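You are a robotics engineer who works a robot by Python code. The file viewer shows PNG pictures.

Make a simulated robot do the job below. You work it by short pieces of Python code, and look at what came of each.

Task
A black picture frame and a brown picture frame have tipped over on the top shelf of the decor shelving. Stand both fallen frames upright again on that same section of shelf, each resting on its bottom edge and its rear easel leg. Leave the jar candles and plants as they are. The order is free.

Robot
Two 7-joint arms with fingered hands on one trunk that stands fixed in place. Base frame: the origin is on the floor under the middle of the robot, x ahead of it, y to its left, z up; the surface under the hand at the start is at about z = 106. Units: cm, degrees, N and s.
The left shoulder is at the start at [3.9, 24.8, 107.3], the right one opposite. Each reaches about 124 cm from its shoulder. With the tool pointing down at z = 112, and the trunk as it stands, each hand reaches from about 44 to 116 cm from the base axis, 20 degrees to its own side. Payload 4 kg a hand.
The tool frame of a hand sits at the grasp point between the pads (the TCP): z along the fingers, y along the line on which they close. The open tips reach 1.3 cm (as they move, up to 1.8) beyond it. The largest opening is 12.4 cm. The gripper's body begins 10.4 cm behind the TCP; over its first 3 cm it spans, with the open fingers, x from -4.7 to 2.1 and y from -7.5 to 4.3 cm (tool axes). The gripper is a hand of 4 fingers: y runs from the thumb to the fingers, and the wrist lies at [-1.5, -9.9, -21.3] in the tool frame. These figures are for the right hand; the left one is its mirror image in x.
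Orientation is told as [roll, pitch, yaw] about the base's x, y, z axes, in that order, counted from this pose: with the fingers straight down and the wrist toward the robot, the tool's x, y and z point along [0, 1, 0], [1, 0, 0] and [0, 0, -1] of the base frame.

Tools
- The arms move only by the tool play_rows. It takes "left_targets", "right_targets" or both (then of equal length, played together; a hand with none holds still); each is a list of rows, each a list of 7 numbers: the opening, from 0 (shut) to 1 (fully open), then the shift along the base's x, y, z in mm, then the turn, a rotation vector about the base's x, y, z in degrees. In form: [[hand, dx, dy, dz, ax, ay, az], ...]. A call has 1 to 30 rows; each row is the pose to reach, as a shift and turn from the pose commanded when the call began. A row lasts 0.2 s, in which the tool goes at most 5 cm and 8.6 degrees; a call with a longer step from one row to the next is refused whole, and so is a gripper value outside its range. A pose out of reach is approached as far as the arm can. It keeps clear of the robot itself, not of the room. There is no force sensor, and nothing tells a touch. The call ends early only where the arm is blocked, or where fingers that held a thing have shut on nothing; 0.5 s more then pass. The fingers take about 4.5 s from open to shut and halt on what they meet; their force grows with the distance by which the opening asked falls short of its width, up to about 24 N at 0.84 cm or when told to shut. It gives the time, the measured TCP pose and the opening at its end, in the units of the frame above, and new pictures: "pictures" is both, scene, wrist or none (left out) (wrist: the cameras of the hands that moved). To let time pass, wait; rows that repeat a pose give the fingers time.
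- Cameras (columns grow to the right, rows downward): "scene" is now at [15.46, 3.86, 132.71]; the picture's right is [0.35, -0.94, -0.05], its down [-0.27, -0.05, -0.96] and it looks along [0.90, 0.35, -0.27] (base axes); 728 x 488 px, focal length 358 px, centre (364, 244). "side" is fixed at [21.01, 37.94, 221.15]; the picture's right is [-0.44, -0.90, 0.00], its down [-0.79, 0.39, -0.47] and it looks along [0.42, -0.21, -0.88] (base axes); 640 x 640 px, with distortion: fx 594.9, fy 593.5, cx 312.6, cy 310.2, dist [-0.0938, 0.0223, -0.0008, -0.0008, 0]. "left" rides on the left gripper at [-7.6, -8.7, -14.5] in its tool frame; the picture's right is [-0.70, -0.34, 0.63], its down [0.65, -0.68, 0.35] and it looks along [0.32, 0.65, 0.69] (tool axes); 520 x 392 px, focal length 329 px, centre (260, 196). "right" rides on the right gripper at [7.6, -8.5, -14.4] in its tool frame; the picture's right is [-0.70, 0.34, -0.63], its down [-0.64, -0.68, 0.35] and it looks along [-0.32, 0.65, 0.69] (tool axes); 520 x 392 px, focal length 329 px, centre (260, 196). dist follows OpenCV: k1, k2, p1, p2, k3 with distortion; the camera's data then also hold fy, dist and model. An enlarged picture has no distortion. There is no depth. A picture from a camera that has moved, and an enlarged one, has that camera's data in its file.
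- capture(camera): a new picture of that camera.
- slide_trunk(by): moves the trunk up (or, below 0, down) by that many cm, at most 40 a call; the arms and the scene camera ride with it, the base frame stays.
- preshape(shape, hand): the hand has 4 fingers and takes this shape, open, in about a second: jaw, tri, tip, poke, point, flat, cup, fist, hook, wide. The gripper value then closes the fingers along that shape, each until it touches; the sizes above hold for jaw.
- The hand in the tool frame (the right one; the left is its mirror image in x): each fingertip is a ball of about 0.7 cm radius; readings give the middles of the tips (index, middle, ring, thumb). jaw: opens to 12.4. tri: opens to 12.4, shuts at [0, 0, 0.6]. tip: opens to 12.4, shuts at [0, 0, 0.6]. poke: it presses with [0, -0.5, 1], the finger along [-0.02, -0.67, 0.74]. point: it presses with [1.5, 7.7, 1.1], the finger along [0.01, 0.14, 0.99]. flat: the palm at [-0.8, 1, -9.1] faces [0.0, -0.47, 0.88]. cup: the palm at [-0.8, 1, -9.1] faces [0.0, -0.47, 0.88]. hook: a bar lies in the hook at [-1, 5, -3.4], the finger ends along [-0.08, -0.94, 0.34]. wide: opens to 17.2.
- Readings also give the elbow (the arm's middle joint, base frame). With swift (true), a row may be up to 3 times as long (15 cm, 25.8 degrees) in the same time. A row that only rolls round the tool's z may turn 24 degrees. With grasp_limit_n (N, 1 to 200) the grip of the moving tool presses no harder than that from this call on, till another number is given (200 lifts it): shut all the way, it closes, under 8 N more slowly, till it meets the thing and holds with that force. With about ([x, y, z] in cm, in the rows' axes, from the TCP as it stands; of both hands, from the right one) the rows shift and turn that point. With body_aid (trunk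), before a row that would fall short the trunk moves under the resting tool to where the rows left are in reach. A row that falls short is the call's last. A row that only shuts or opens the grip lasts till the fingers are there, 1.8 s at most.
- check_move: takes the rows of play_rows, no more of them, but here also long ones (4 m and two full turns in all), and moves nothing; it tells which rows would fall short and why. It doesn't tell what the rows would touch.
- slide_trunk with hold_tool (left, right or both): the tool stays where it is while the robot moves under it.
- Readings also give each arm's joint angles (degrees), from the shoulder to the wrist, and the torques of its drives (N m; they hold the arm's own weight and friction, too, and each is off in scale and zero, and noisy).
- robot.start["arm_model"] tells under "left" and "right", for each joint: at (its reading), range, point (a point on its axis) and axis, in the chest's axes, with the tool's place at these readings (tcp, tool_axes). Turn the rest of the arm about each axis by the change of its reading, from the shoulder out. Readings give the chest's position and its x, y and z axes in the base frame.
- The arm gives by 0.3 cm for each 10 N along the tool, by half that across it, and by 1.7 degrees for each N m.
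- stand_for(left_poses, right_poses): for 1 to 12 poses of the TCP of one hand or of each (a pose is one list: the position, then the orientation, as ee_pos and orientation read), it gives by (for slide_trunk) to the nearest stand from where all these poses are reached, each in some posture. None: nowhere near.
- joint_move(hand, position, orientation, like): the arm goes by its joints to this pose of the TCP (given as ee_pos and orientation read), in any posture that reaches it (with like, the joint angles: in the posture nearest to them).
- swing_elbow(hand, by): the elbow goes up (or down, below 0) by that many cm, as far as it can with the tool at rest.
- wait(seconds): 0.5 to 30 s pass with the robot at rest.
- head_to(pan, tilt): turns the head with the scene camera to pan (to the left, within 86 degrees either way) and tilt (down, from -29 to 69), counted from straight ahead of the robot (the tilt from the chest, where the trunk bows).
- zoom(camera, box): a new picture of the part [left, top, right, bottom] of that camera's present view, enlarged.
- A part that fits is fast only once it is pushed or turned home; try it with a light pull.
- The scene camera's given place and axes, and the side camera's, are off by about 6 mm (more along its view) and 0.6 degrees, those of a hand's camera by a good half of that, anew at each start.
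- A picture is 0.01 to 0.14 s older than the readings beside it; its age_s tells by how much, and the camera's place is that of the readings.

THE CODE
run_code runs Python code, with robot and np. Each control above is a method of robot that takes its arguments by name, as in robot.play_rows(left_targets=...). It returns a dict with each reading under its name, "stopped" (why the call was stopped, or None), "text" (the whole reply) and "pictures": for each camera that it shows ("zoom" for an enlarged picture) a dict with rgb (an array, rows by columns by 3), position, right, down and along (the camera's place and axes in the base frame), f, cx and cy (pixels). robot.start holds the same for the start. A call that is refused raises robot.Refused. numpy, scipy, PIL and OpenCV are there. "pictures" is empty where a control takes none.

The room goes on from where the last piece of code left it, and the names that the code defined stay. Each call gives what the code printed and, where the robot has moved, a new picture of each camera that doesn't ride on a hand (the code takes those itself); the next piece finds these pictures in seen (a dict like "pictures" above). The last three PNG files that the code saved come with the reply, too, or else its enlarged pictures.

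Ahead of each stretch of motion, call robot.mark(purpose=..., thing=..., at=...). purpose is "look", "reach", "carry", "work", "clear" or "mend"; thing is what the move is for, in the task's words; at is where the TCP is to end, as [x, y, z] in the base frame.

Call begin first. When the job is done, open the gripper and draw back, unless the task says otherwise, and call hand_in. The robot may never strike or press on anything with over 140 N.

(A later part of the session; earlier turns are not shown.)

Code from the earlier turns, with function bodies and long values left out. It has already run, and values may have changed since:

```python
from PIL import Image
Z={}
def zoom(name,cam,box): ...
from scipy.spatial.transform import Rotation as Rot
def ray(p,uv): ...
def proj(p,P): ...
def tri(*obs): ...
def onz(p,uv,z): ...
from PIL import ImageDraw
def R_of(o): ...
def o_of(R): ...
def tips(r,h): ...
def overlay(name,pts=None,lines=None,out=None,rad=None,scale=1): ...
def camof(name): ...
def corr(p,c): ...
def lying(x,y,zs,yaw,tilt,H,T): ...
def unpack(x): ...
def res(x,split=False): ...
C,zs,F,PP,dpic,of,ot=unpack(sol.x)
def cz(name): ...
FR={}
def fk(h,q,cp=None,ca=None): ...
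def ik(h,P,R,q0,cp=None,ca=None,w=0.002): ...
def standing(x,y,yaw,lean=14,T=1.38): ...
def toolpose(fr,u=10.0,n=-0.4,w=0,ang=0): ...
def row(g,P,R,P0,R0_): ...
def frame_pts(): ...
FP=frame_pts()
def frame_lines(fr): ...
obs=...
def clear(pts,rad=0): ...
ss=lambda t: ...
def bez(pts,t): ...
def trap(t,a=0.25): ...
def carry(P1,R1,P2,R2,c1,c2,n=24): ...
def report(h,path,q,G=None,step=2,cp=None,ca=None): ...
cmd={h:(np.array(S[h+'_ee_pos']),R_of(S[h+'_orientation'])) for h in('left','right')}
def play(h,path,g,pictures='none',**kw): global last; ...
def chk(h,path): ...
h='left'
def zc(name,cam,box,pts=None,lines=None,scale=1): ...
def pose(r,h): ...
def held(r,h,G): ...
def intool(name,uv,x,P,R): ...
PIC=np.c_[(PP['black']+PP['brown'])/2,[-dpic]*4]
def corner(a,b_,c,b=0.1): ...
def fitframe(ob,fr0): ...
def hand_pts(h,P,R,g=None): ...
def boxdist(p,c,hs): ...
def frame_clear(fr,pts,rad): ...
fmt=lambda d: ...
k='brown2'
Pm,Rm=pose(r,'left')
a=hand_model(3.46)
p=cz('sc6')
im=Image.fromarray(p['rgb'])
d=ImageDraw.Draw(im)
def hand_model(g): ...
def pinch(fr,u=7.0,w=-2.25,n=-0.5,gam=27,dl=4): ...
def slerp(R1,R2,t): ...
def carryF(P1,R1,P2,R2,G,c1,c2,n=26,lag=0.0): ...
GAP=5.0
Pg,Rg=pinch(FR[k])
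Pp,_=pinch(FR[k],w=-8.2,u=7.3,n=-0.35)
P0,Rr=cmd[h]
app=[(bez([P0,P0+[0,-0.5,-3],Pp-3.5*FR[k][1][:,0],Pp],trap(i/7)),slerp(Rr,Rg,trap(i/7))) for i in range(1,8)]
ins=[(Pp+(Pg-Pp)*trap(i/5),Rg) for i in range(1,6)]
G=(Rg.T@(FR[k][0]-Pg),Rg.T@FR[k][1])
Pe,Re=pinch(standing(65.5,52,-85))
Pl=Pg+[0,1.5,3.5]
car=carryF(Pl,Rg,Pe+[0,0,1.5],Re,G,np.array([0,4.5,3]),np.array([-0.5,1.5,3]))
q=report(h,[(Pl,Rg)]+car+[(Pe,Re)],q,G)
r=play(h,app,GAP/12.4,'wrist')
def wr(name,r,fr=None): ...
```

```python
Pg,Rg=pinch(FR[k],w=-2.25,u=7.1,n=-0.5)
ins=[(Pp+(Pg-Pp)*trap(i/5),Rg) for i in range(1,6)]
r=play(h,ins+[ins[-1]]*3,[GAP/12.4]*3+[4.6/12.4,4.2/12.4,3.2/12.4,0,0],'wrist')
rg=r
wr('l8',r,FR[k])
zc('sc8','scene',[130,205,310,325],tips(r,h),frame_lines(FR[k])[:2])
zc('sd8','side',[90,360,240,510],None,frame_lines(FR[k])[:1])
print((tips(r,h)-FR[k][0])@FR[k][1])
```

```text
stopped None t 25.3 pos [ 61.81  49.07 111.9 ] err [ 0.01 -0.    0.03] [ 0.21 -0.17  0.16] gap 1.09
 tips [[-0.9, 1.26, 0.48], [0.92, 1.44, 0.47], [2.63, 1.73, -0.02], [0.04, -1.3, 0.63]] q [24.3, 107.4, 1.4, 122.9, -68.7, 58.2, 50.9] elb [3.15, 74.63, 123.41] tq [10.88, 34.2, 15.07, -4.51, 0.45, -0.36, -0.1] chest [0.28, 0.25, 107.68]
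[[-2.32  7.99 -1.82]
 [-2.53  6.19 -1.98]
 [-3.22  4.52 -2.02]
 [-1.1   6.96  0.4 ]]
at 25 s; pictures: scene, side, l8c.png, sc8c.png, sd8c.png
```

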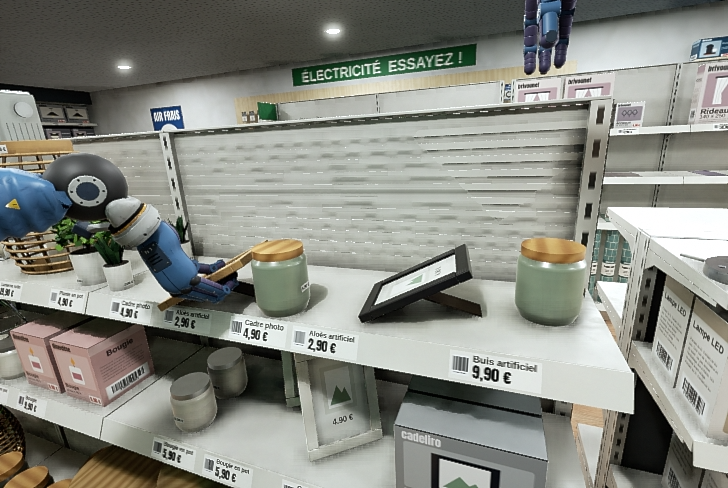

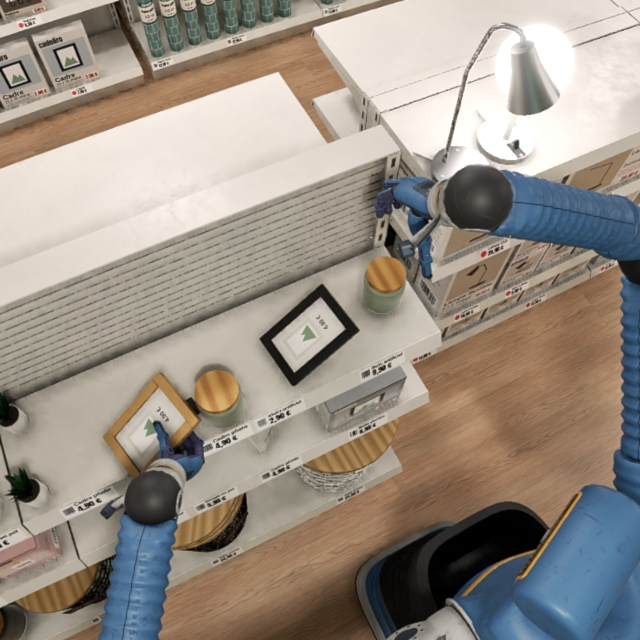

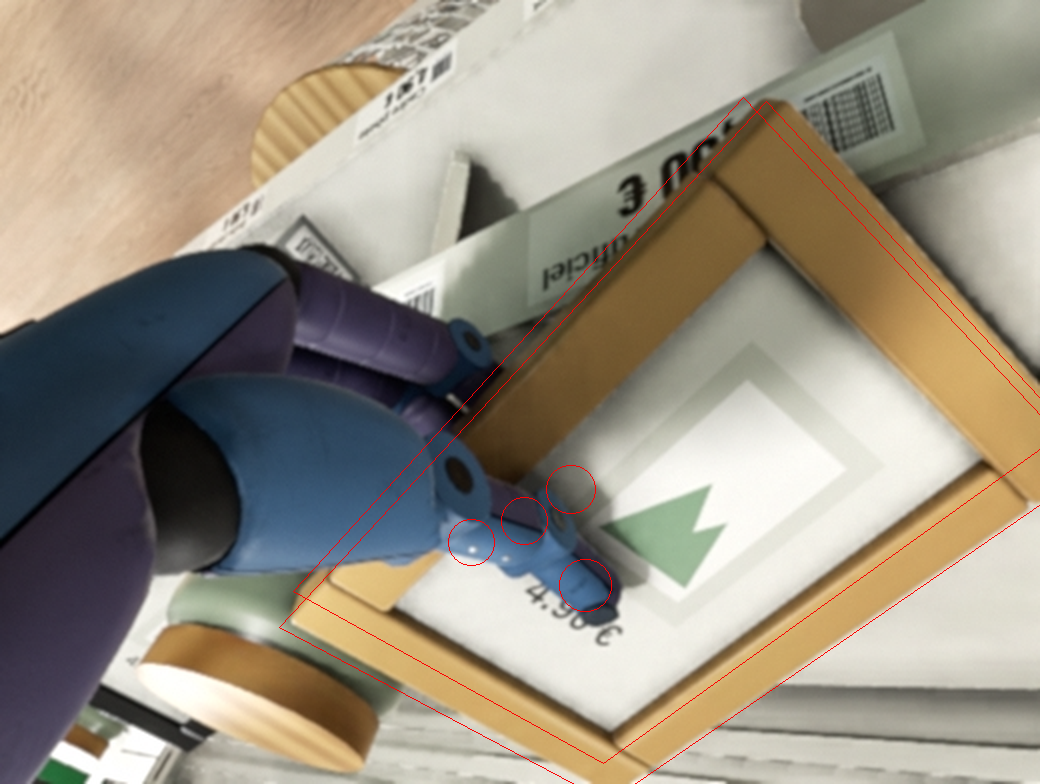

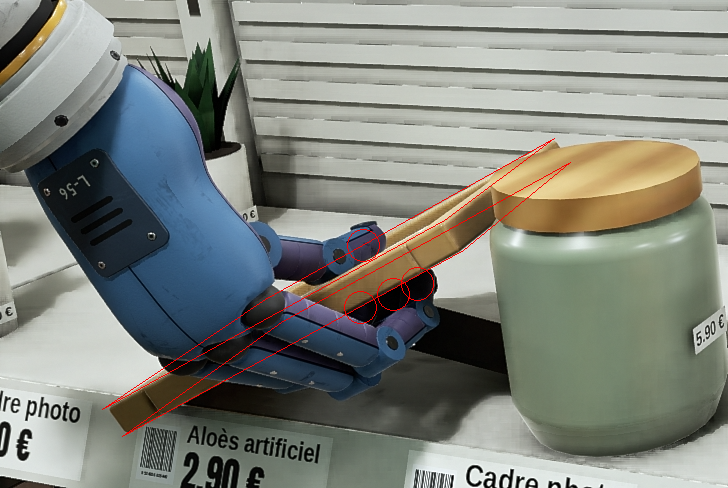

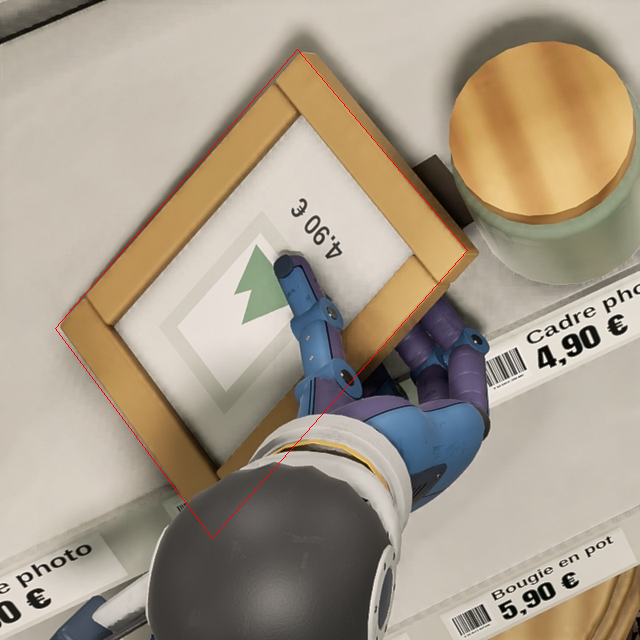

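```python
robot.mark(purpose='carry',thing='brown picture frame',at=Pe.round(1).tolist())
Pm,Rm=pose(rg,h); G=(Rm.T@(FR[k][0]-Pm),Rm.T@FR[k][1])
Pl=Pg+np.array([0.8,1.9,3.3])
r=play(h,[(Pg+(Pl-Pg)*t,Rg) for t in(0.1,0.35,0.7,1)],0.0,'wrist')
wr('l9',r,held(r,h,G))
zc('sc9','scene',[130,195,310,315],tips(r,h),frame_lines(held(r,h,G)))
zc('sd9','side',[70,355,220,505],None,frame_lines(held(r,h,G))[:1])
```

```text
stopped None t 26.6 pos [ 62.59  51.12 115.25] err [-0.01  0.15  0.08] [-0.01  0.21  0.1 ] gap 1.38
 tips [[-0.87, 1.4, 0.49], [0.92, 1.44, 0.47], [2.57, 1.68, -0.08], [0.05, -1.21, 0.81]] q [23.1, 108.3, 4.6, 118.7, -64.7, 61.1, 47.3] elb [2.86, 73.77, 124.14] tq [13.84, 36.58, 16.82, -5.5, 0.13, -1.2, -0.13] chest [0.3, 0.28, 107.67]
at 27 s; pictures: scene, side, l9c.png, sc9c.png, sd9c.png
```

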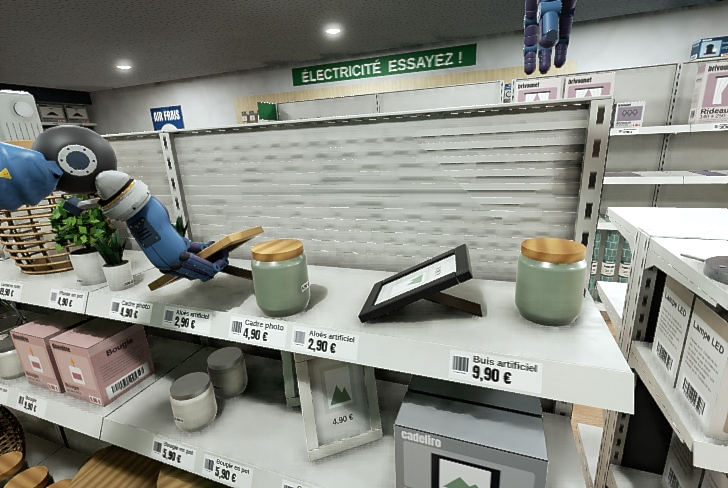

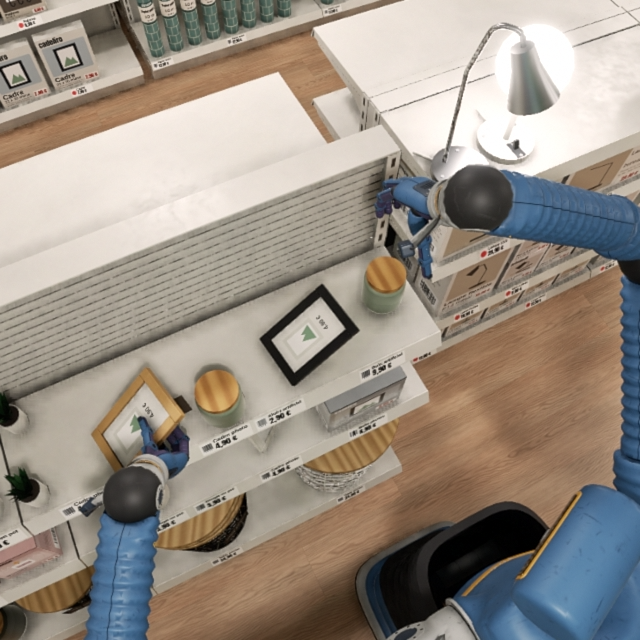

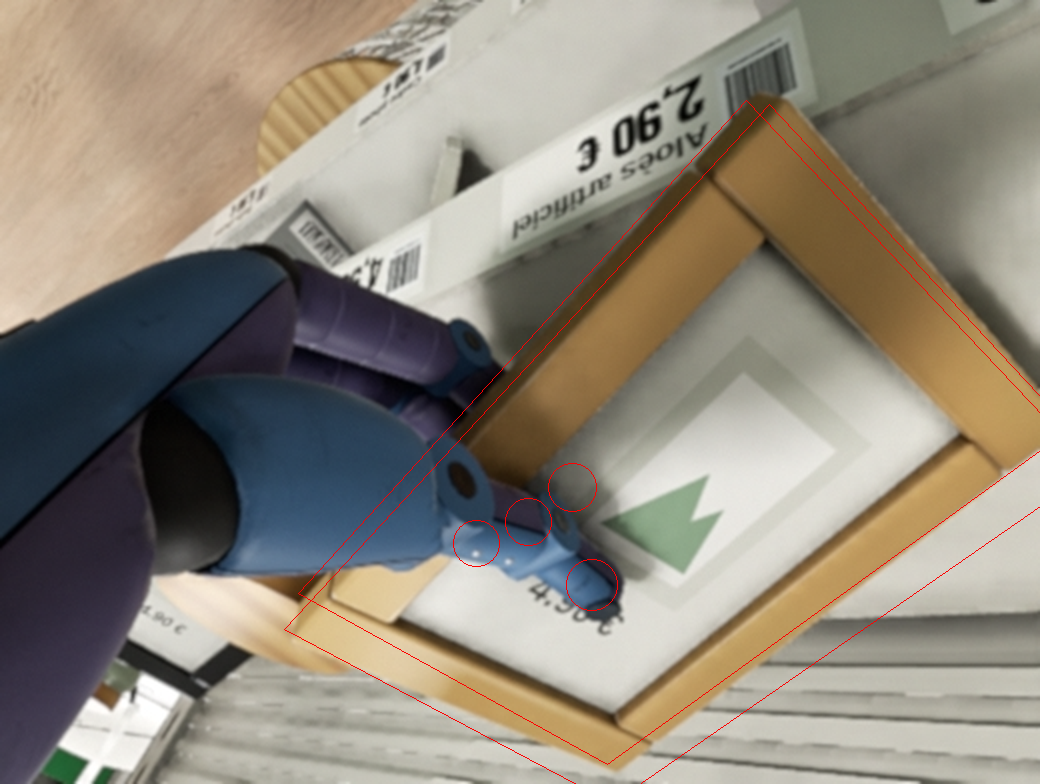

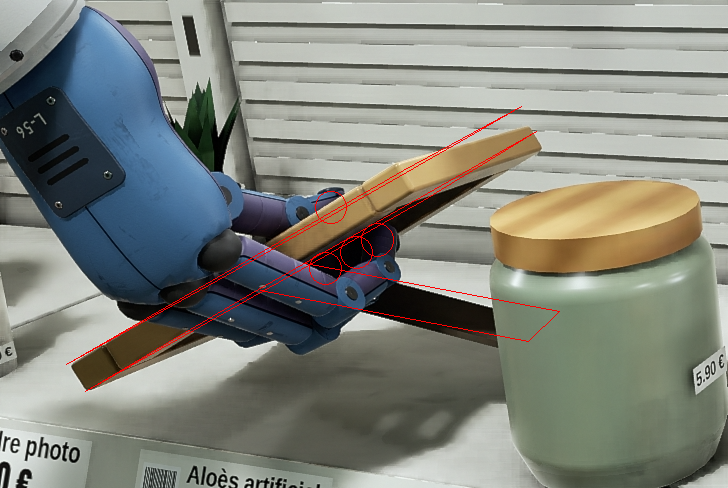

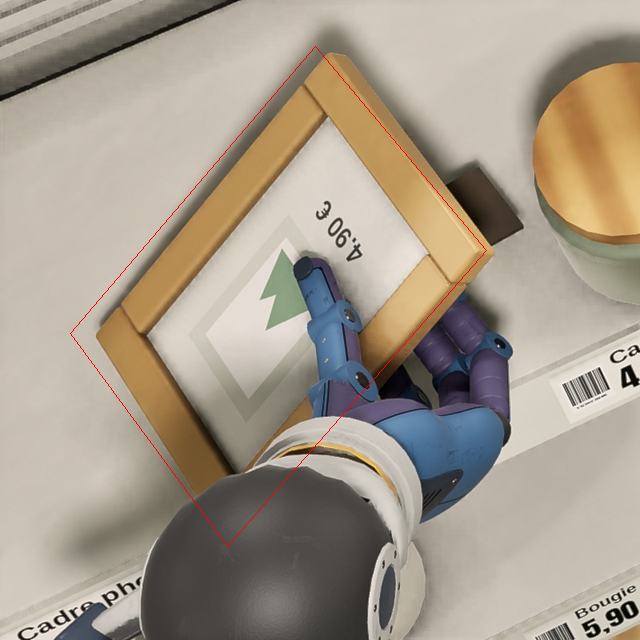

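```python
fr=fitframe([('sd9',corner(1,0,0),(329,53)),('sd9',corner(1,0,1),(347,57)),('sd9',corner(-1,0,0),(481,251)),('sd9',corner(-1,0,1),(495,255)),('sd9',corner(1,1,0),(97,333)),
 ('sd9',PIC[1],(283,249)),('sd9',PIC[2],(267,330)),('sd9',PIC[3],(258,300)),
 ('sc9',corner(-1,1,0),(70,365)),('sc9',corner(-1,1,1),(86,391)),('sc9',corner(-1,0,0),(398,164)),('sc9',corner(-1,0,1),(414,191)),('sc9',corner(1,0,0),(529,127)),('sc9',corner(1,0,1),(542,149)),
 ('l9',PIC[0],(300.5,261)),('l9',PIC[1],(342,287)),('l9',PIC[2],(354.5,237)),('l9',PIC[3],(361.5,255)),('l9',corner(1,0,0),(310,385.5)),('l9',corner(-1,1,0),(391,48.5)),('l9',corner(-1,0,0),(145.5,315.5))],held(r,h,G))
Pm,Rm=pose(r,h);G0=G;G=(Rm.T@(fr[0]-Pm),Rm.T@fr[1])
print('tcp in frame',fr[1].T@(Pm-fr[0]),np.degrees(Rot.from_matrix(G0[1].T@G[1]).as_rotvec()))
print(fmt(clear(fr[0]+FP@fr[1].T)))
def tool_for(fr,G):
    R=fr[1]@G[1].T;return fr[0]-R@G[0],R
Pe,Re=tool_for(standing(65.5,52,-78),G)
car=carryF(Pl,Rg,Pe+[0,0,2.5],Re,G,np.array([0,3.5,4.5]),np.array([-0.8,1.5,4]),n=27,lag=0.06)
q=report(h,[(Pl,Rg)]+car+[(Pe,Re)],r['left_joint angles'],G)
print(max(np.degrees(Rot.from_matrix(a[1]@b[1].T).magnitude()) for a,b in zip(car,car[1:])))
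chk(h,car+[(Pe,Re)])
```

```text
fit [ 66.57  45.91 118.44] [-28.22   6.49  13.16] rms 0.0972669053246232 0.2720223591667621
tcp in frame [-2.31  6.91 -0.23] [-1.44  6.08 -0.01]
{'jar1': 1.6, 'aloe1': 8.7, 'shelf': 1.8}
0 [ 62.6  51.  115.2] q[ 22. 108.   5. 118. -65.  61.  47.] e0.0 elb[  3.  74. 124.] hand:shelf 4.5 arm:aloe1 18 | jar1  1.4 shelf  1.7
2 [ 62.6  51.1 115.4] q[ 22. 108.   5. 118. -65.  61.  47.] e0.0 elb[  3.  74. 124.] hand:shelf 4.7 arm:aloe1 18 | jar1  1.6 shelf  1.9
4 [ 62.6  51.6 115.9] q[ 21. 109.   6. 117. -64.  63.  43.] e0.0 elb[  4.  74. 125.] hand:shelf 5.2 arm:aloe1 18 | jar1  2.1 shelf  2.9
6 [ 62.7  52.2 116.7] q[ 20. 110.   8. 115. -64.  66.  36.] e0.0 elb[  4.  74. 126.] hand:shelf 5.9 arm:aloe1 18 | jar1  3.3 aloe1  7.4 shelf  3.3
8 [ 62.9  53.  117.6] q[ 18. 112.   9. 114. -65.  70.  25.] e0.0 elb[  4.  73. 128.] hand:shelf 6.5 arm:aloe1 19 | jar1  4.8 aloe1  6.2 shelf  3.0
10 [ 63.2  53.7 118.2] q[ 17. 113.  10. 114. -69.  72.  12.] e0.0 elb[  4.  73. 128.] hand:shelf 6.9 arm:aloe1 19 | jar1  5.4 aloe1  4.9 aloe2  7.8 shelf  2.6
12 [ 63.5  54.2 118.5] q[ 19. 112.   9. 114. -76.  72.   1.] e0.0 elb[  4.  73. 127.] hand:shelf 7.1 arm:aloe1 19 | jar1  5.5 aloe1  4.2 shelf  2.2 wall  7.4
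14 [ 63.9  54.6 118.6] q[ 22. 109.   6. 116. -83.  70. -11.] e0.0 elb[  3.  74. 125.] hand:shelf 7.0 arm:aloe1 19 | jar1  5.4 aloe1  5.2 shelf  2.0 wall  6.0
16 [ 64.3  54.9 118.5] q[ 29. 104.   1. 118. -91.  66. -23.] e0.0 elb[  3.  75. 121.] hand:shelf 6.8 arm:aloe1 17 | jar1  5.0 aloe1  7.3 shelf  1.8 wall  5.3
18 [ 64.7  55.  118.1] q[ 40. 103. -12. 119. -95.  56. -35.] e0.0 elb[  1.  76. 119.] hand:aloe1 6.5 arm:aloe1 15 | jar1  4.8 shelf  1.8 wall  5.6
20 [ 65.   54.9 117.5] q[ 47. 105. -24. 118. -94.  40. -49.] e0.0 elb[ -1.  75. 119.] hand:aloe1 5.3 arm:aloe1 13 | jar1  4.7 shelf  1.9 wall  6.8
22 [ 65.3  54.7 116.7] q[ 51. 105. -33. 117. -87.  27. -68.] e0.0 elb[ -2.  76. 118.] hand:aloe1 4.7 arm:aloe1 10 | jar1  4.7 shelf  2.1
24 [ 65.5  54.5 116.1] q[ 58. 103. -41. 115. -75.  20. -89.] e0.0 elb[ -1.  76. 115.] hand:aloe1 4.5 arm:aloe1 8 | jar1  4.6 shelf  2.3
26 [ 65.6  54.4 115.8] q[  64.  101.  -47.  114.  -65.   19. -102.] e0.0 elb[ -1.  76. 114.] hand:aloe1 4.5 arm:aloe1 7 | jar1  4.6 shelf  2.4
28 [ 65.6  54.4 113.2] q[  65.  101.  -51.  115.  -61.   16. -108.] e0.0 elb[ -1.  76. 113.] hand:shelf 2.9 arm:aloe1 7 | jar1  4.6 shelf -0.0
7.587062979602482
every row is in reach
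left fingertips at the last pose, as now bent (base frame): [[67.2, 54.7, 113.8], [66.8, 54.7, 112.0], [66.3, 55.4, 110.4], [65.0, 53.1, 113.3]]
at 27 s; pictures: scene, side
```

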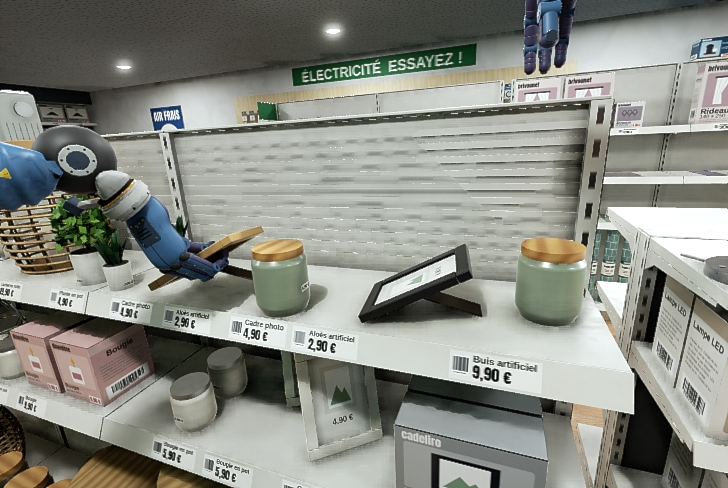

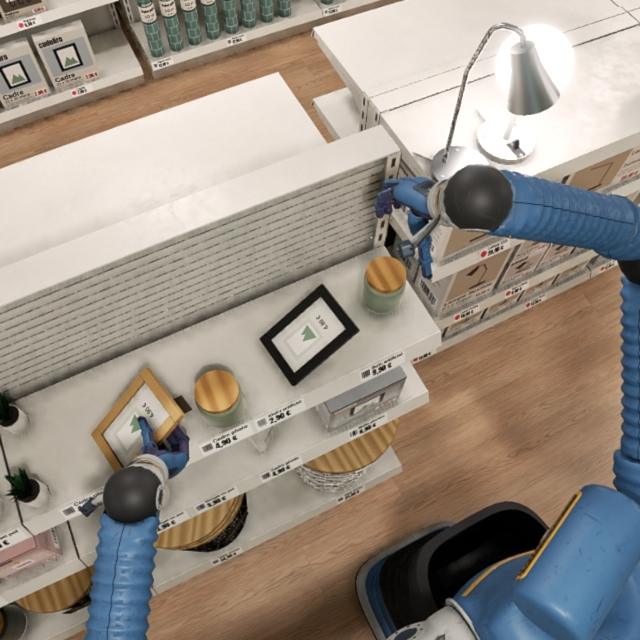

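```python
Z['sd_al']=robot.zoom(camera='side',box=[0,440,90,530])['pictures']['zoom'];Z['sd_alc']=corr(Z['sd_al'],C['side'])
circ=lambda x,y,r_,z:[[x+r_*np.cos(a),y+r_*np.sin(a),z] for a in np.linspace(0,2*np.pi,30)]
overlay('sd_alc',None,[circ(61.9,75.7,2.8,zs),circ(61.9,75.7,4,116.5)])
obs['aloe1']=(61.9,75.7,4.0,119);obs['aloe2']=(78.1,75.8,4.0,119)
for xy,psi in [((65.5,52),-80),((65.5,51),-70),((65,50.5),-75),((64,50.5),-75),((64,50.5),-80),((65,50.5),-65)]:
    f=standing(*xy,psi);P,R=tool_for(f,G);s=f'{xy} {psi} frame {fmt(clear(f[0]+FP@f[1].T))} minx {(f[0]+FP@f[1].T)[:,0].min():.1f}'
    print(s)
    for d in [(0,0,0),(-3,1,0),(-5,2,0),(-5.5,3,2),(-5.5,4,6)]:
        hp=hand_pts(h,P+f[1]@np.array(d),R,4.6);print('    ',d,fmt(clear(*hp)),frame_clear(f,*hp))
```

```text
(65.5, 52) -80 frame {'jar1': 4.5, 'shelf': -0.0} minx 63.1
     (0, 0, 0) {'aloe1': 5.7, 'shelf': 2.9} (np.float64(1.0), np.float64(0.14))
     (-3, 1, 0) {'aloe1': 2.8, 'buis': 8.5, 'shelf': 3.9} (np.float64(1.0), np.float64(3.11))
     (-5, 2, 0) {'aloe1': 0.8, 'aloe2': 8.7, 'buis': 6.7, 'shelf': 4.9} (np.float64(1.39), np.float64(4.44))
     (-5.5, 3, 2) {'aloe1': 0.7, 'buis': 6.7, 'shelf': 6.3} (np.float64(1.11), np.float64(5.63))
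     (-5.5, 4, 6) {'aloe1': 2.6, 'buis': 8.0, 'shelf': 8.3} (np.float64(2.59), np.float64(6.77))
(65.5, 51) -70 frame {'jar1': 4.1, 'shelf': -0.0} minx 62.0
     (0, 0, 0) {'jar1': 8.8, 'aloe1': 7.5, 'shelf': 2.9} (np.float64(1.0), np.float64(0.14))
     (-3, 1, 0) {'aloe1': 4.6, 'shelf': 3.9} (np.float64(1.0), np.float64(3.11))
     (-5, 2, 0) {'aloe1': 2.8, 'buis': 8.7, 'shelf': 4.9} (np.float64(1.39), np.float64(4.44))
     (-5.5, 3, 2) {'aloe1': 3.4, 'shelf': 6.3} (np.float64(1.11), np.float64(5.63))
     (-5.5, 4, 6) {'aloe1': 6.2, 'shelf': 8.3} (np.float64(2.59), np.float64(6.77))
(65, 50.5) -75 frame {'jar1': 3.1, 'shelf': -0.0} minx 62.0
     (0, 0, 0) {'jar1': 8.5, 'aloe1': 7.6, 'shelf': 2.9} (np.float64(1.0), np.float64(0.14))
     (-3, 1, 0) {'aloe1': 4.7, 'shelf': 3.9} (np.float64(1.0), np.float64(3.11))
     (-5, 2, 0) {'aloe1': 2.7, 'buis': 8.7, 'shelf': 4.9} (np.float64(1.39), np.float64(4.44))
     (-5.5, 3, 2) {'aloe1': 3.0, 'buis': 8.9, 'shelf': 6.3} (np.float64(1.11), np.float64(5.63))
     (-5.5, 4, 6) {'aloe1': 5.4, 'shelf': 8.3} (np.float64(2.59), np.float64(6.77))
(64, 50.5) -75 frame {'jar1': 2.8, 'shelf': -0.0} minx 61.0
     (0, 0, 0) {'jar1': 8.5, 'aloe1': 7.7, 'shelf': 2.9} (np.float64(1.0), np.float64(0.14))
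     (-3, 1, 0) {'aloe1': 4.8, 'shelf': 3.9} (np.float64(1.0), np.float64(3.11))
     (-5, 2, 0) {'aloe1': 2.9, 'buis': 8.8, 'shelf': 4.9} (np.float64(1.39), np.float64(4.44))
     (-5.5, 3, 2) {'aloe1': 3.4, 'shelf': 6.3} (np.float64(1.11), np.float64(5.63))
     (-5.5, 4, 6) {'aloe1': 6.0, 'shelf': 8.3} (np.float64(2.59), np.float64(6.77))
(64, 50.5) -80 frame {'jar1': 2.7, 'shelf': -0.0} minx 61.6
     (0, 0, 0) {'jar1': 8.7, 'aloe1': 7.3, 'shelf': 2.9} (np.float64(1.0), np.float64(0.14))
     (-3, 1, 0) {'aloe1': 4.4, 'shelf': 3.9} (np.float64(1.0), np.float64(3.11))
     (-5, 2, 0) {'aloe1': 2.4, 'buis': 8.3, 'shelf': 4.9} (np.float64(1.39), np.float64(4.44))
     (-5.5, 3, 2) {'aloe1': 2.5, 'buis': 8.4, 'shelf': 6.3} (np.float64(1.11), np.float64(5.63))
     (-5.5, 4, 6) {'aloe1': 4.6, 'shelf': 8.3} (np.float64(2.59), np.float64(6.77))
(65, 50.5) -65 frame {'jar1': 3.7, 'shelf': -0.0} minx 61.0
     (0, 0, 0) {'jar1': 8.1, 'aloe1': 8.5, 'shelf': 2.9} (np.float64(1.0), np.float64(0.14))
     (-3, 1, 0) {'aloe1': 5.9, 'shelf': 3.9} (np.float64(1.0), np.float64(3.11))
     (-5, 2, 0) {'aloe1': 4.3, 'shelf': 4.9} (np.float64(1.39), np.float64(4.44))
     (-5.5, 3, 2) {'aloe1': 5.3, 'shelf': 6.3} (np.float64(1.11), np.float64(5.63))
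     (-5.5, 4, 6) {'aloe1': 7.9, 'shelf': 8.3} (np.float64(2.59), np.float64(6.77))
at 27 s; pictures: sd_alc.png
```

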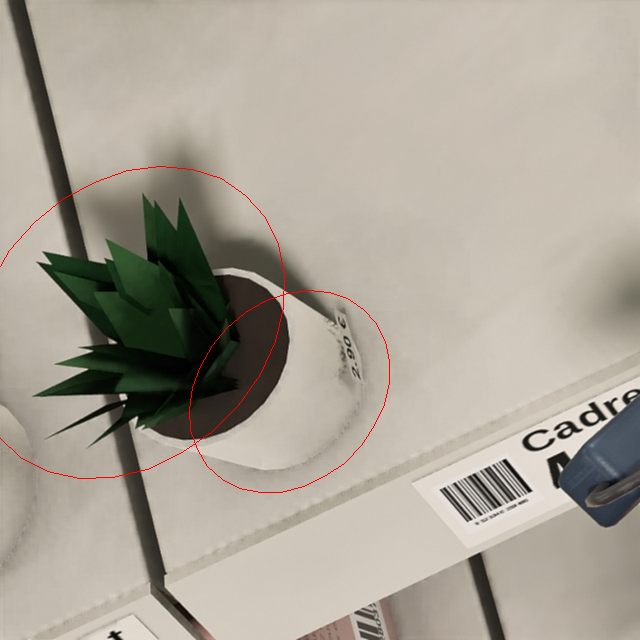

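```python
Pe,Re=tool_for(standing(65.5,51,-72),G)
car=carryF(Pl,Rg,Pe+[0,0,2.5],Re,G,np.array([0,3.5,4.5]),np.array([-0.8,2.2,4.3]),n=27,lag=0.06)
mins={}
for P,R in car:
    for a,b in clear(P+(G[0]+FP@G[1].T)@R.T).items(): mins[a]=min(mins.get(a,99),b)
print(fmt(mins))
robot.mark(purpose='carry',thing='brown picture frame',at=Pe.round(1).tolist())
if chk(h,car):
    r=play(h,car,0.0,'wrist')
    wr('l10',r,held(r,h,G))
    zc('sc10','scene',[120,170,330,310],None,frame_lines(held(r,h,G)))
    zc('sd10','side',[80,350,220,490],None,frame_lines(held(r,h,G))[::2])
```

```text
{'jar1': 1.5, 'aloe1': 5.9, 'shelf': 1.8, 'wall': 5.6}
every row is in reach
left fingertips at the last pose, as now bent (base frame): [[66.9, 53.9, 116.3], [66.5, 53.8, 114.5], [65.9, 54.4, 112.9], [64.9, 52.0, 115.8]]
stopped None t 32.7 pos [ 65.33  53.45 115.7 ] err [ 0.02  0.08 -0.03] [-0.05  0.02  0.09] gap 1.31
 tips [[-0.61, 1.48, 0.5], [0.92, 1.44, 0.47], [2.61, 1.52, -0.02], [0.0, -1.12, 0.71]] q [51.9, 106.4, -37.9, 119.1, -91.5, 12.7, -71.6] elb [-2.48, 75.12, 118.23] tq [10.71, 31.36, 19.86, -3.81, 0.22, -1.7, 0.1] chest [0.34, 0.41, 107.72]
at 33 s; pictures: scene, side, l10c.png, sc10c.png, sd10c.png
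```

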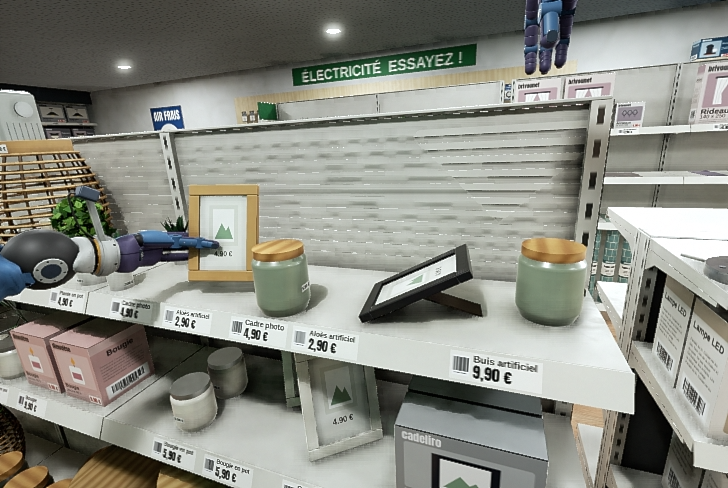

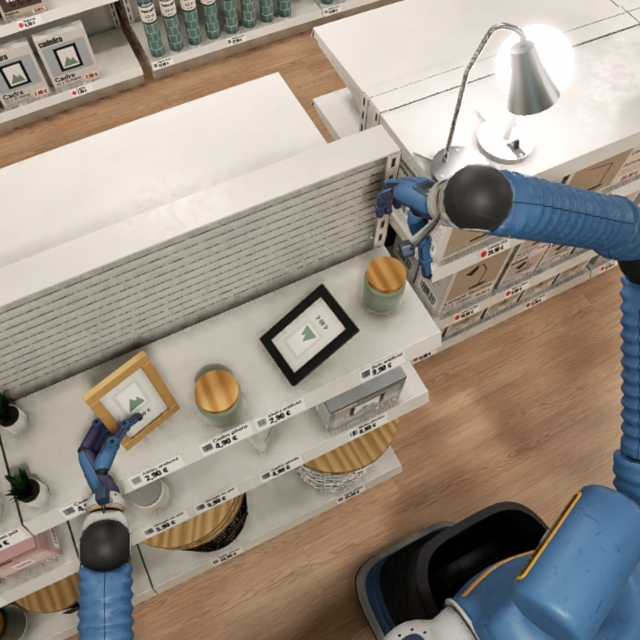

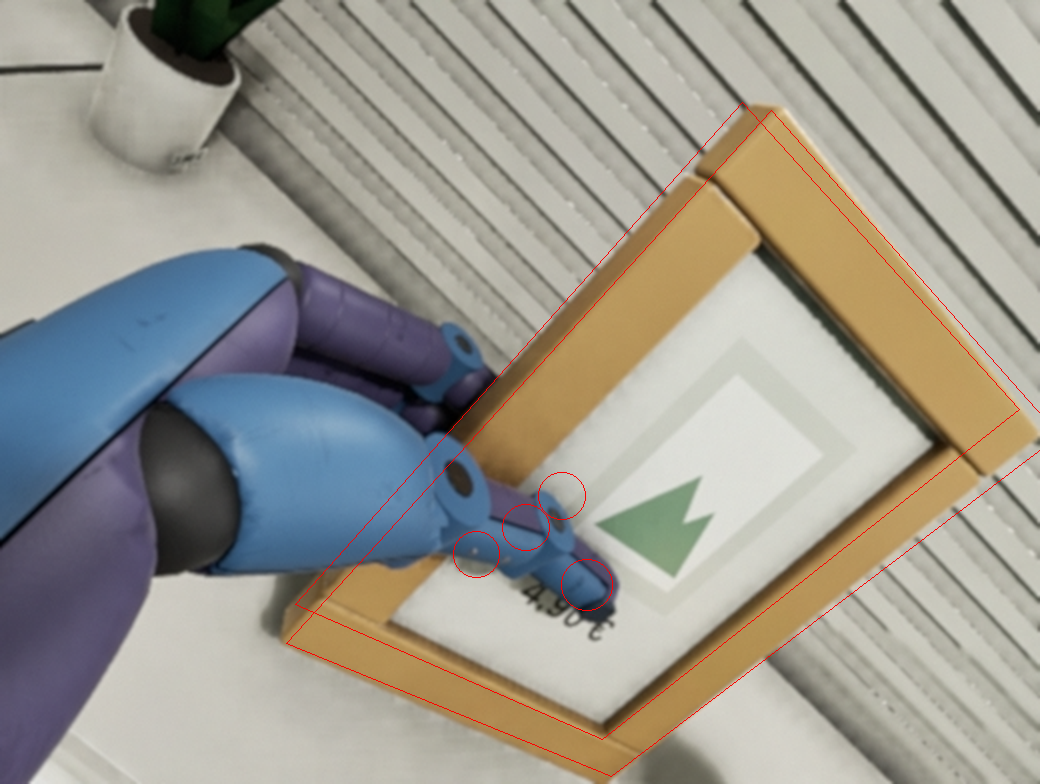

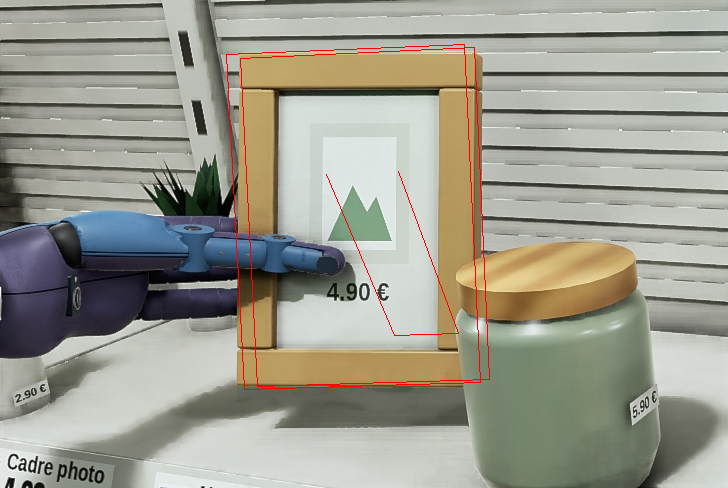

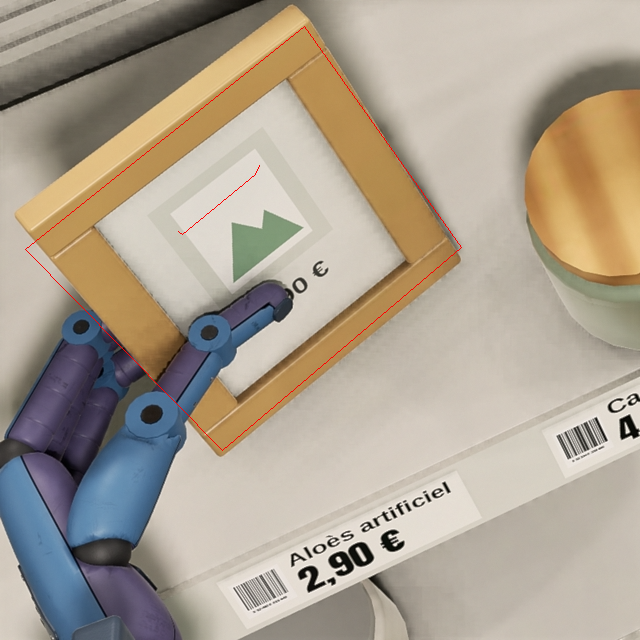

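```python
fr=fitframe([('sd10',corner(1,0,0),(461,260)),('sd10',corner(-1,0,0),(220,458)),('sd10',corner(-1,1,1),(14,214)),('sd10',corner(1,1,1),(293,3)),
 ('sd10',PIC[0],(232,283)),('sd10',PIC[1],(304,228)),('sd10',PIC[2],(232,222)),('sd10',PIC[3],(267,208)),
 ('sc10',corner(-1,1,0),(239,57)),('sc10',corner(1,1,0),(476,56)),('sc10',corner(-1,0,0),(237,384)),
 ('sc10',PIC[0],(327,240)),('sc10',PIC[1],(393,241)),('sc10',PIC[2],(352.5,184)),('sc10',PIC[3],(377,195)),
 ('l10',PIC[0],(297.5,262)),('l10',PIC[1],(337,289.5)),('l10',PIC[2],(350,238)),('l10',PIC[3],(356.5,256.5)),('l10',corner(-1,1,0),(391,53.5)),('l10',corner(-1,0,0),(140.5,320.5))],held(r,h,G))
Pm,Rm=pose(r,h);G1=G;G=(Rm.T@(fr[0]-Pm),Rm.T@fr[1])
print('tcp in frame',fr[1].T@(Pm-fr[0]),np.degrees(Rot.from_matrix(G0[1].T@G[1]).as_rotvec()))
fe=standing(65.5,51,-72,lean=13.6);Pe,Re=tool_for(fe,G);print(Pe,Pm,np.degrees(Rot.from_matrix(Re@Rm.T).as_rotvec()),fmt(clear(*hand_pts(h,Pe,Re))))
```

```text
fit [ 63.73  50.85 109.17] [ 73.05   2.3  -72.28] rms 0.08483793209739715 0.23746173715778246
tcp in frame [-2.25  6.84 -0.34] [-4.48  6.31 -2.22]
[ 65.37  53.32 113.14] [ 65.33  53.45 115.7 ] [-1.16 -3.9   0.22] {'jar1': 8.7, 'aloe1': 7.4, 'shelf': 2.6}
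at 33 s; pictures: none, as the robot has not moved
```

```python
P0,Rr=cmd[h];Pd=Pe-[0,0,0.2]
r=play(h,[(P0+(Pd-P0)*t,slerp(Rr,Re,min(1,t*1.4))) for t in(0.12,0.35,0.6,0.8,0.93,1)],0.0,'wrist')
wr('l11',r,held(r,h,G))
zc('sc11','scene',[150,180,330,300],None,None)
zc('sd11','side',[80,350,220,490],None,frame_lines(standing(65.5,51,-72))[:2])
```

```text
stopped None t 34.3 pos [ 65.29  53.3  112.95] err [-0.08 -0.02  0.01] [-0.09 -0.06  0.01] gap 1.19
 tips [[-0.93, 1.45, 0.59], [0.92, 1.44, 0.47], [2.61, 1.52, -0.02], [0.17, -1.19, 0.67]] q [61.0, 104.1, -49.9, 120.4, -113.2, 8.2, -54.0] elb [-2.52, 76.05, 115.17] tq [9.05, 25.38, 19.55, -2.52, 0.4, -1.19, -0.06] chest [0.32, 0.4, 107.73]
at 34 s; pictures: scene, side, l11c.png, sc11c.png, sd11c.png
```

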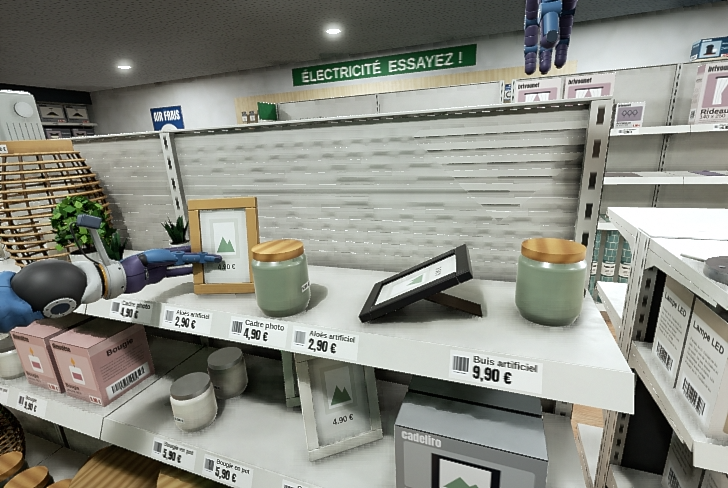

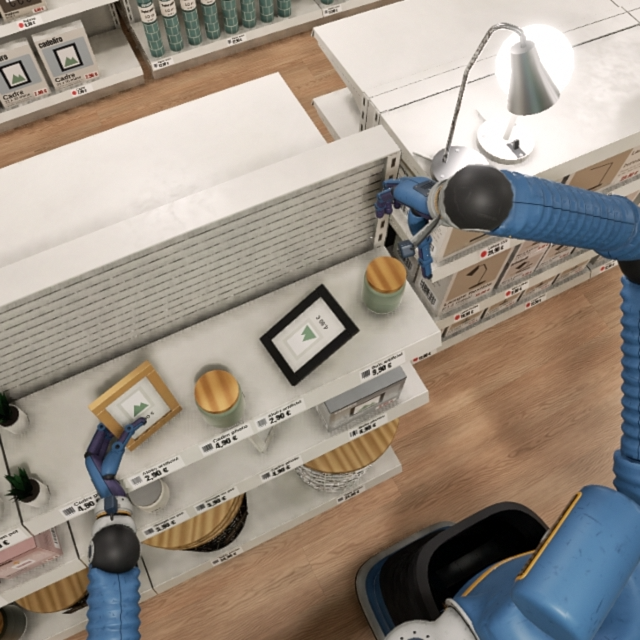

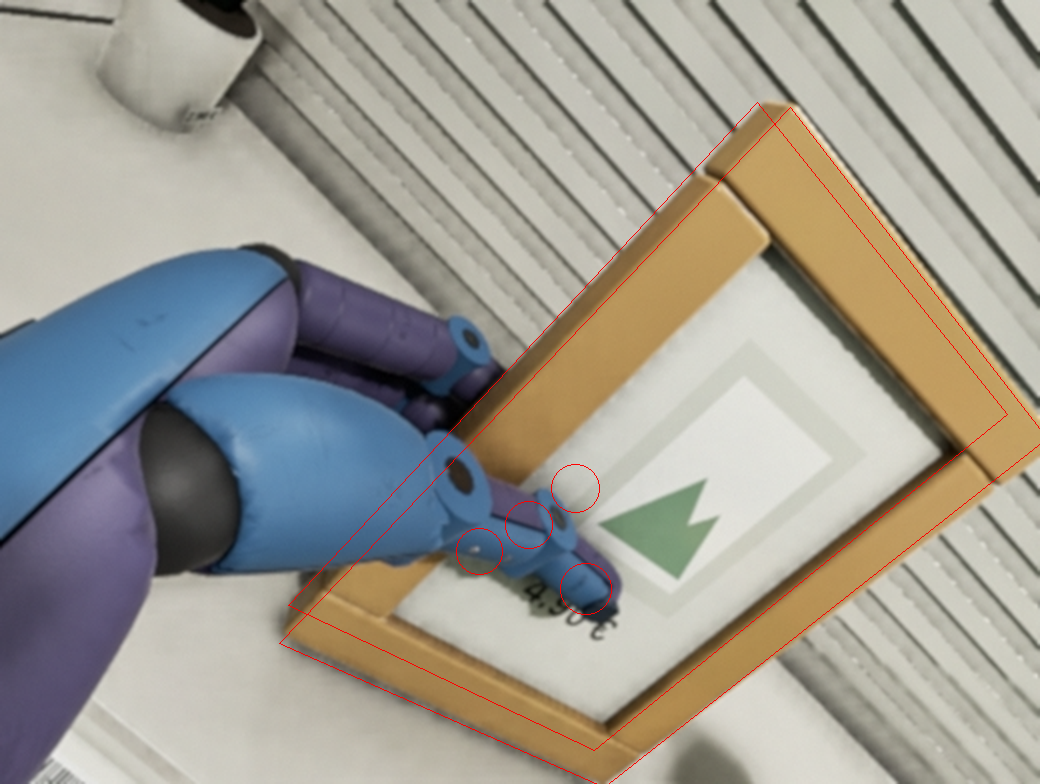

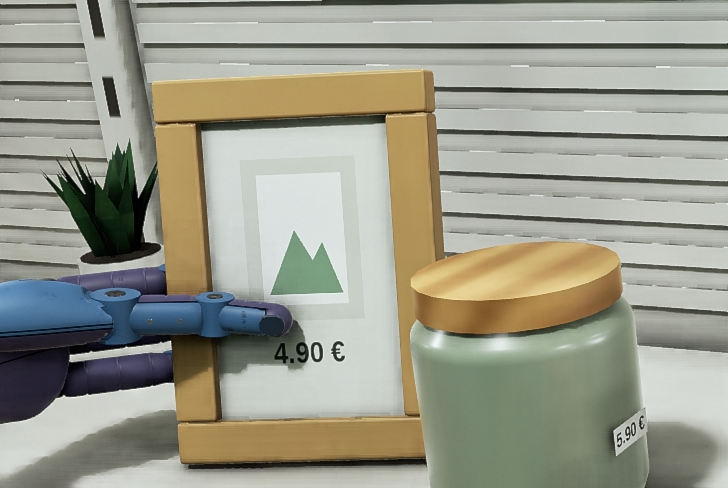

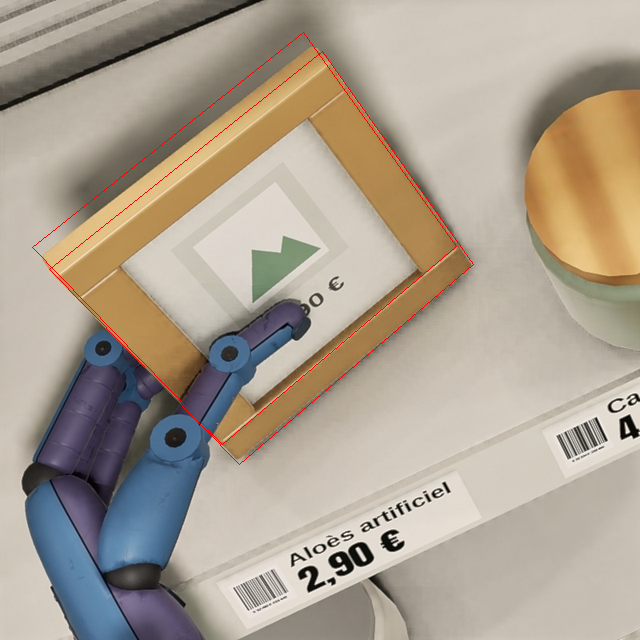

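```python
fb=standing(65.5,51,-72,lean=13)
P0,Rr=cmd[h]
ds=[(0,0,0),(-0.15,0,0),(-0.5,0.1,0),(-1.2,0.3,-0.05),(-2.3,0.8,-0.1),(-3.6,1.4,-0.1),(-4.7,2.1,0.2),(-5.3,2.8,1.2),(-5.6,3.4,2.6)]
gs=np.array([3.0,3.6,4.1,4.6,5,5,5,5,5])
out=[(P0+fb[1]@np.array(d),Rr) for d in ds]
for (P,R),g in zip(out,gs):
    hp=hand_pts(h,P,R,g);print(P,fmt(clear(*hp)),frame_clear(fb,*hp))
robot.mark(purpose='clear',thing='brown picture frame',at=out[-1][0].round(1).tolist())
if chk(h,out):
    r=play(h,out,gs/12.4,'wrist')
    wr('l12',r,fb)
    zc('sc12','scene',[150,180,330,300],None,None)
    zc('sd12','side',[0,340,200,540],None,None)
```

```text
[ 65.37  53.32 112.94] {'aloe1': 7.4, 'shelf': 2.4} (np.float64(0.1), np.float64(0.21))
[ 65.33  53.46 112.94] {'aloe1': 7.2, 'shelf': 2.4} (np.float64(0.4), np.float64(0.22))
[ 65.24  53.8  113.04] {'aloe1': 6.9, 'shelf': 2.5} (np.float64(0.66), np.float64(0.52))
[ 65.11  54.5  113.22] {'aloe1': 6.2, 'shelf': 2.7} (np.float64(0.86), np.float64(1.27))
[ 64.93  55.59 113.7 ] {'aloe1': 5.1, 'shelf': 3.1} (np.float64(1.02), np.float64(2.45))
[ 64.65  56.87 114.28] {'aloe1': 3.9, 'shelf': 3.7} (np.float64(1.03), np.float64(3.78))
[ 64.18  57.88 115.03] {'aloe1': 2.9, 'buis': 8.9, 'shelf': 4.5} (np.float64(1.46), np.float64(4.35))
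[ 63.22  58.19 115.94] {'aloe1': 2.8, 'buis': 8.7, 'shelf': 5.4} (np.float64(1.17), np.float64(5.28))
[ 61.96  58.1  116.84] {'aloe1': 3.3, 'shelf': 6.3} (np.float64(1.25), np.float64(5.8))
every row is in reach
left fingertips at the last pose, as now bent (base frame): [[63.5, 58.6, 117.5], [63.2, 58.6, 115.7], [62.7, 59.0, 114.1], [61.5, 56.8, 116.8]]
stopped None t 37.5 pos [ 61.95  58.16 116.84] err [-0.01  0.06 -0.  ] [-0.08  0.08 -0.  ] gap 5.1
 tips [[-0.77, 3.22, 0.52], [0.95, 3.16, 0.49], [2.56, 3.33, 0.07], [0.05, -3.32, 0.71]] q [33.5, 124.4, -37.3, 117.7, -105.6, -15.1, -48.2] elb [-5.13, 68.67, 133.03] tq [6.55, 35.76, 16.26, -6.79, 0.4, -1.01, -0.19] chest [0.22, 0.33, 107.64]
at 37 s; pictures: scene, side, l12c.png, sc12c.png, sd12c.png
```

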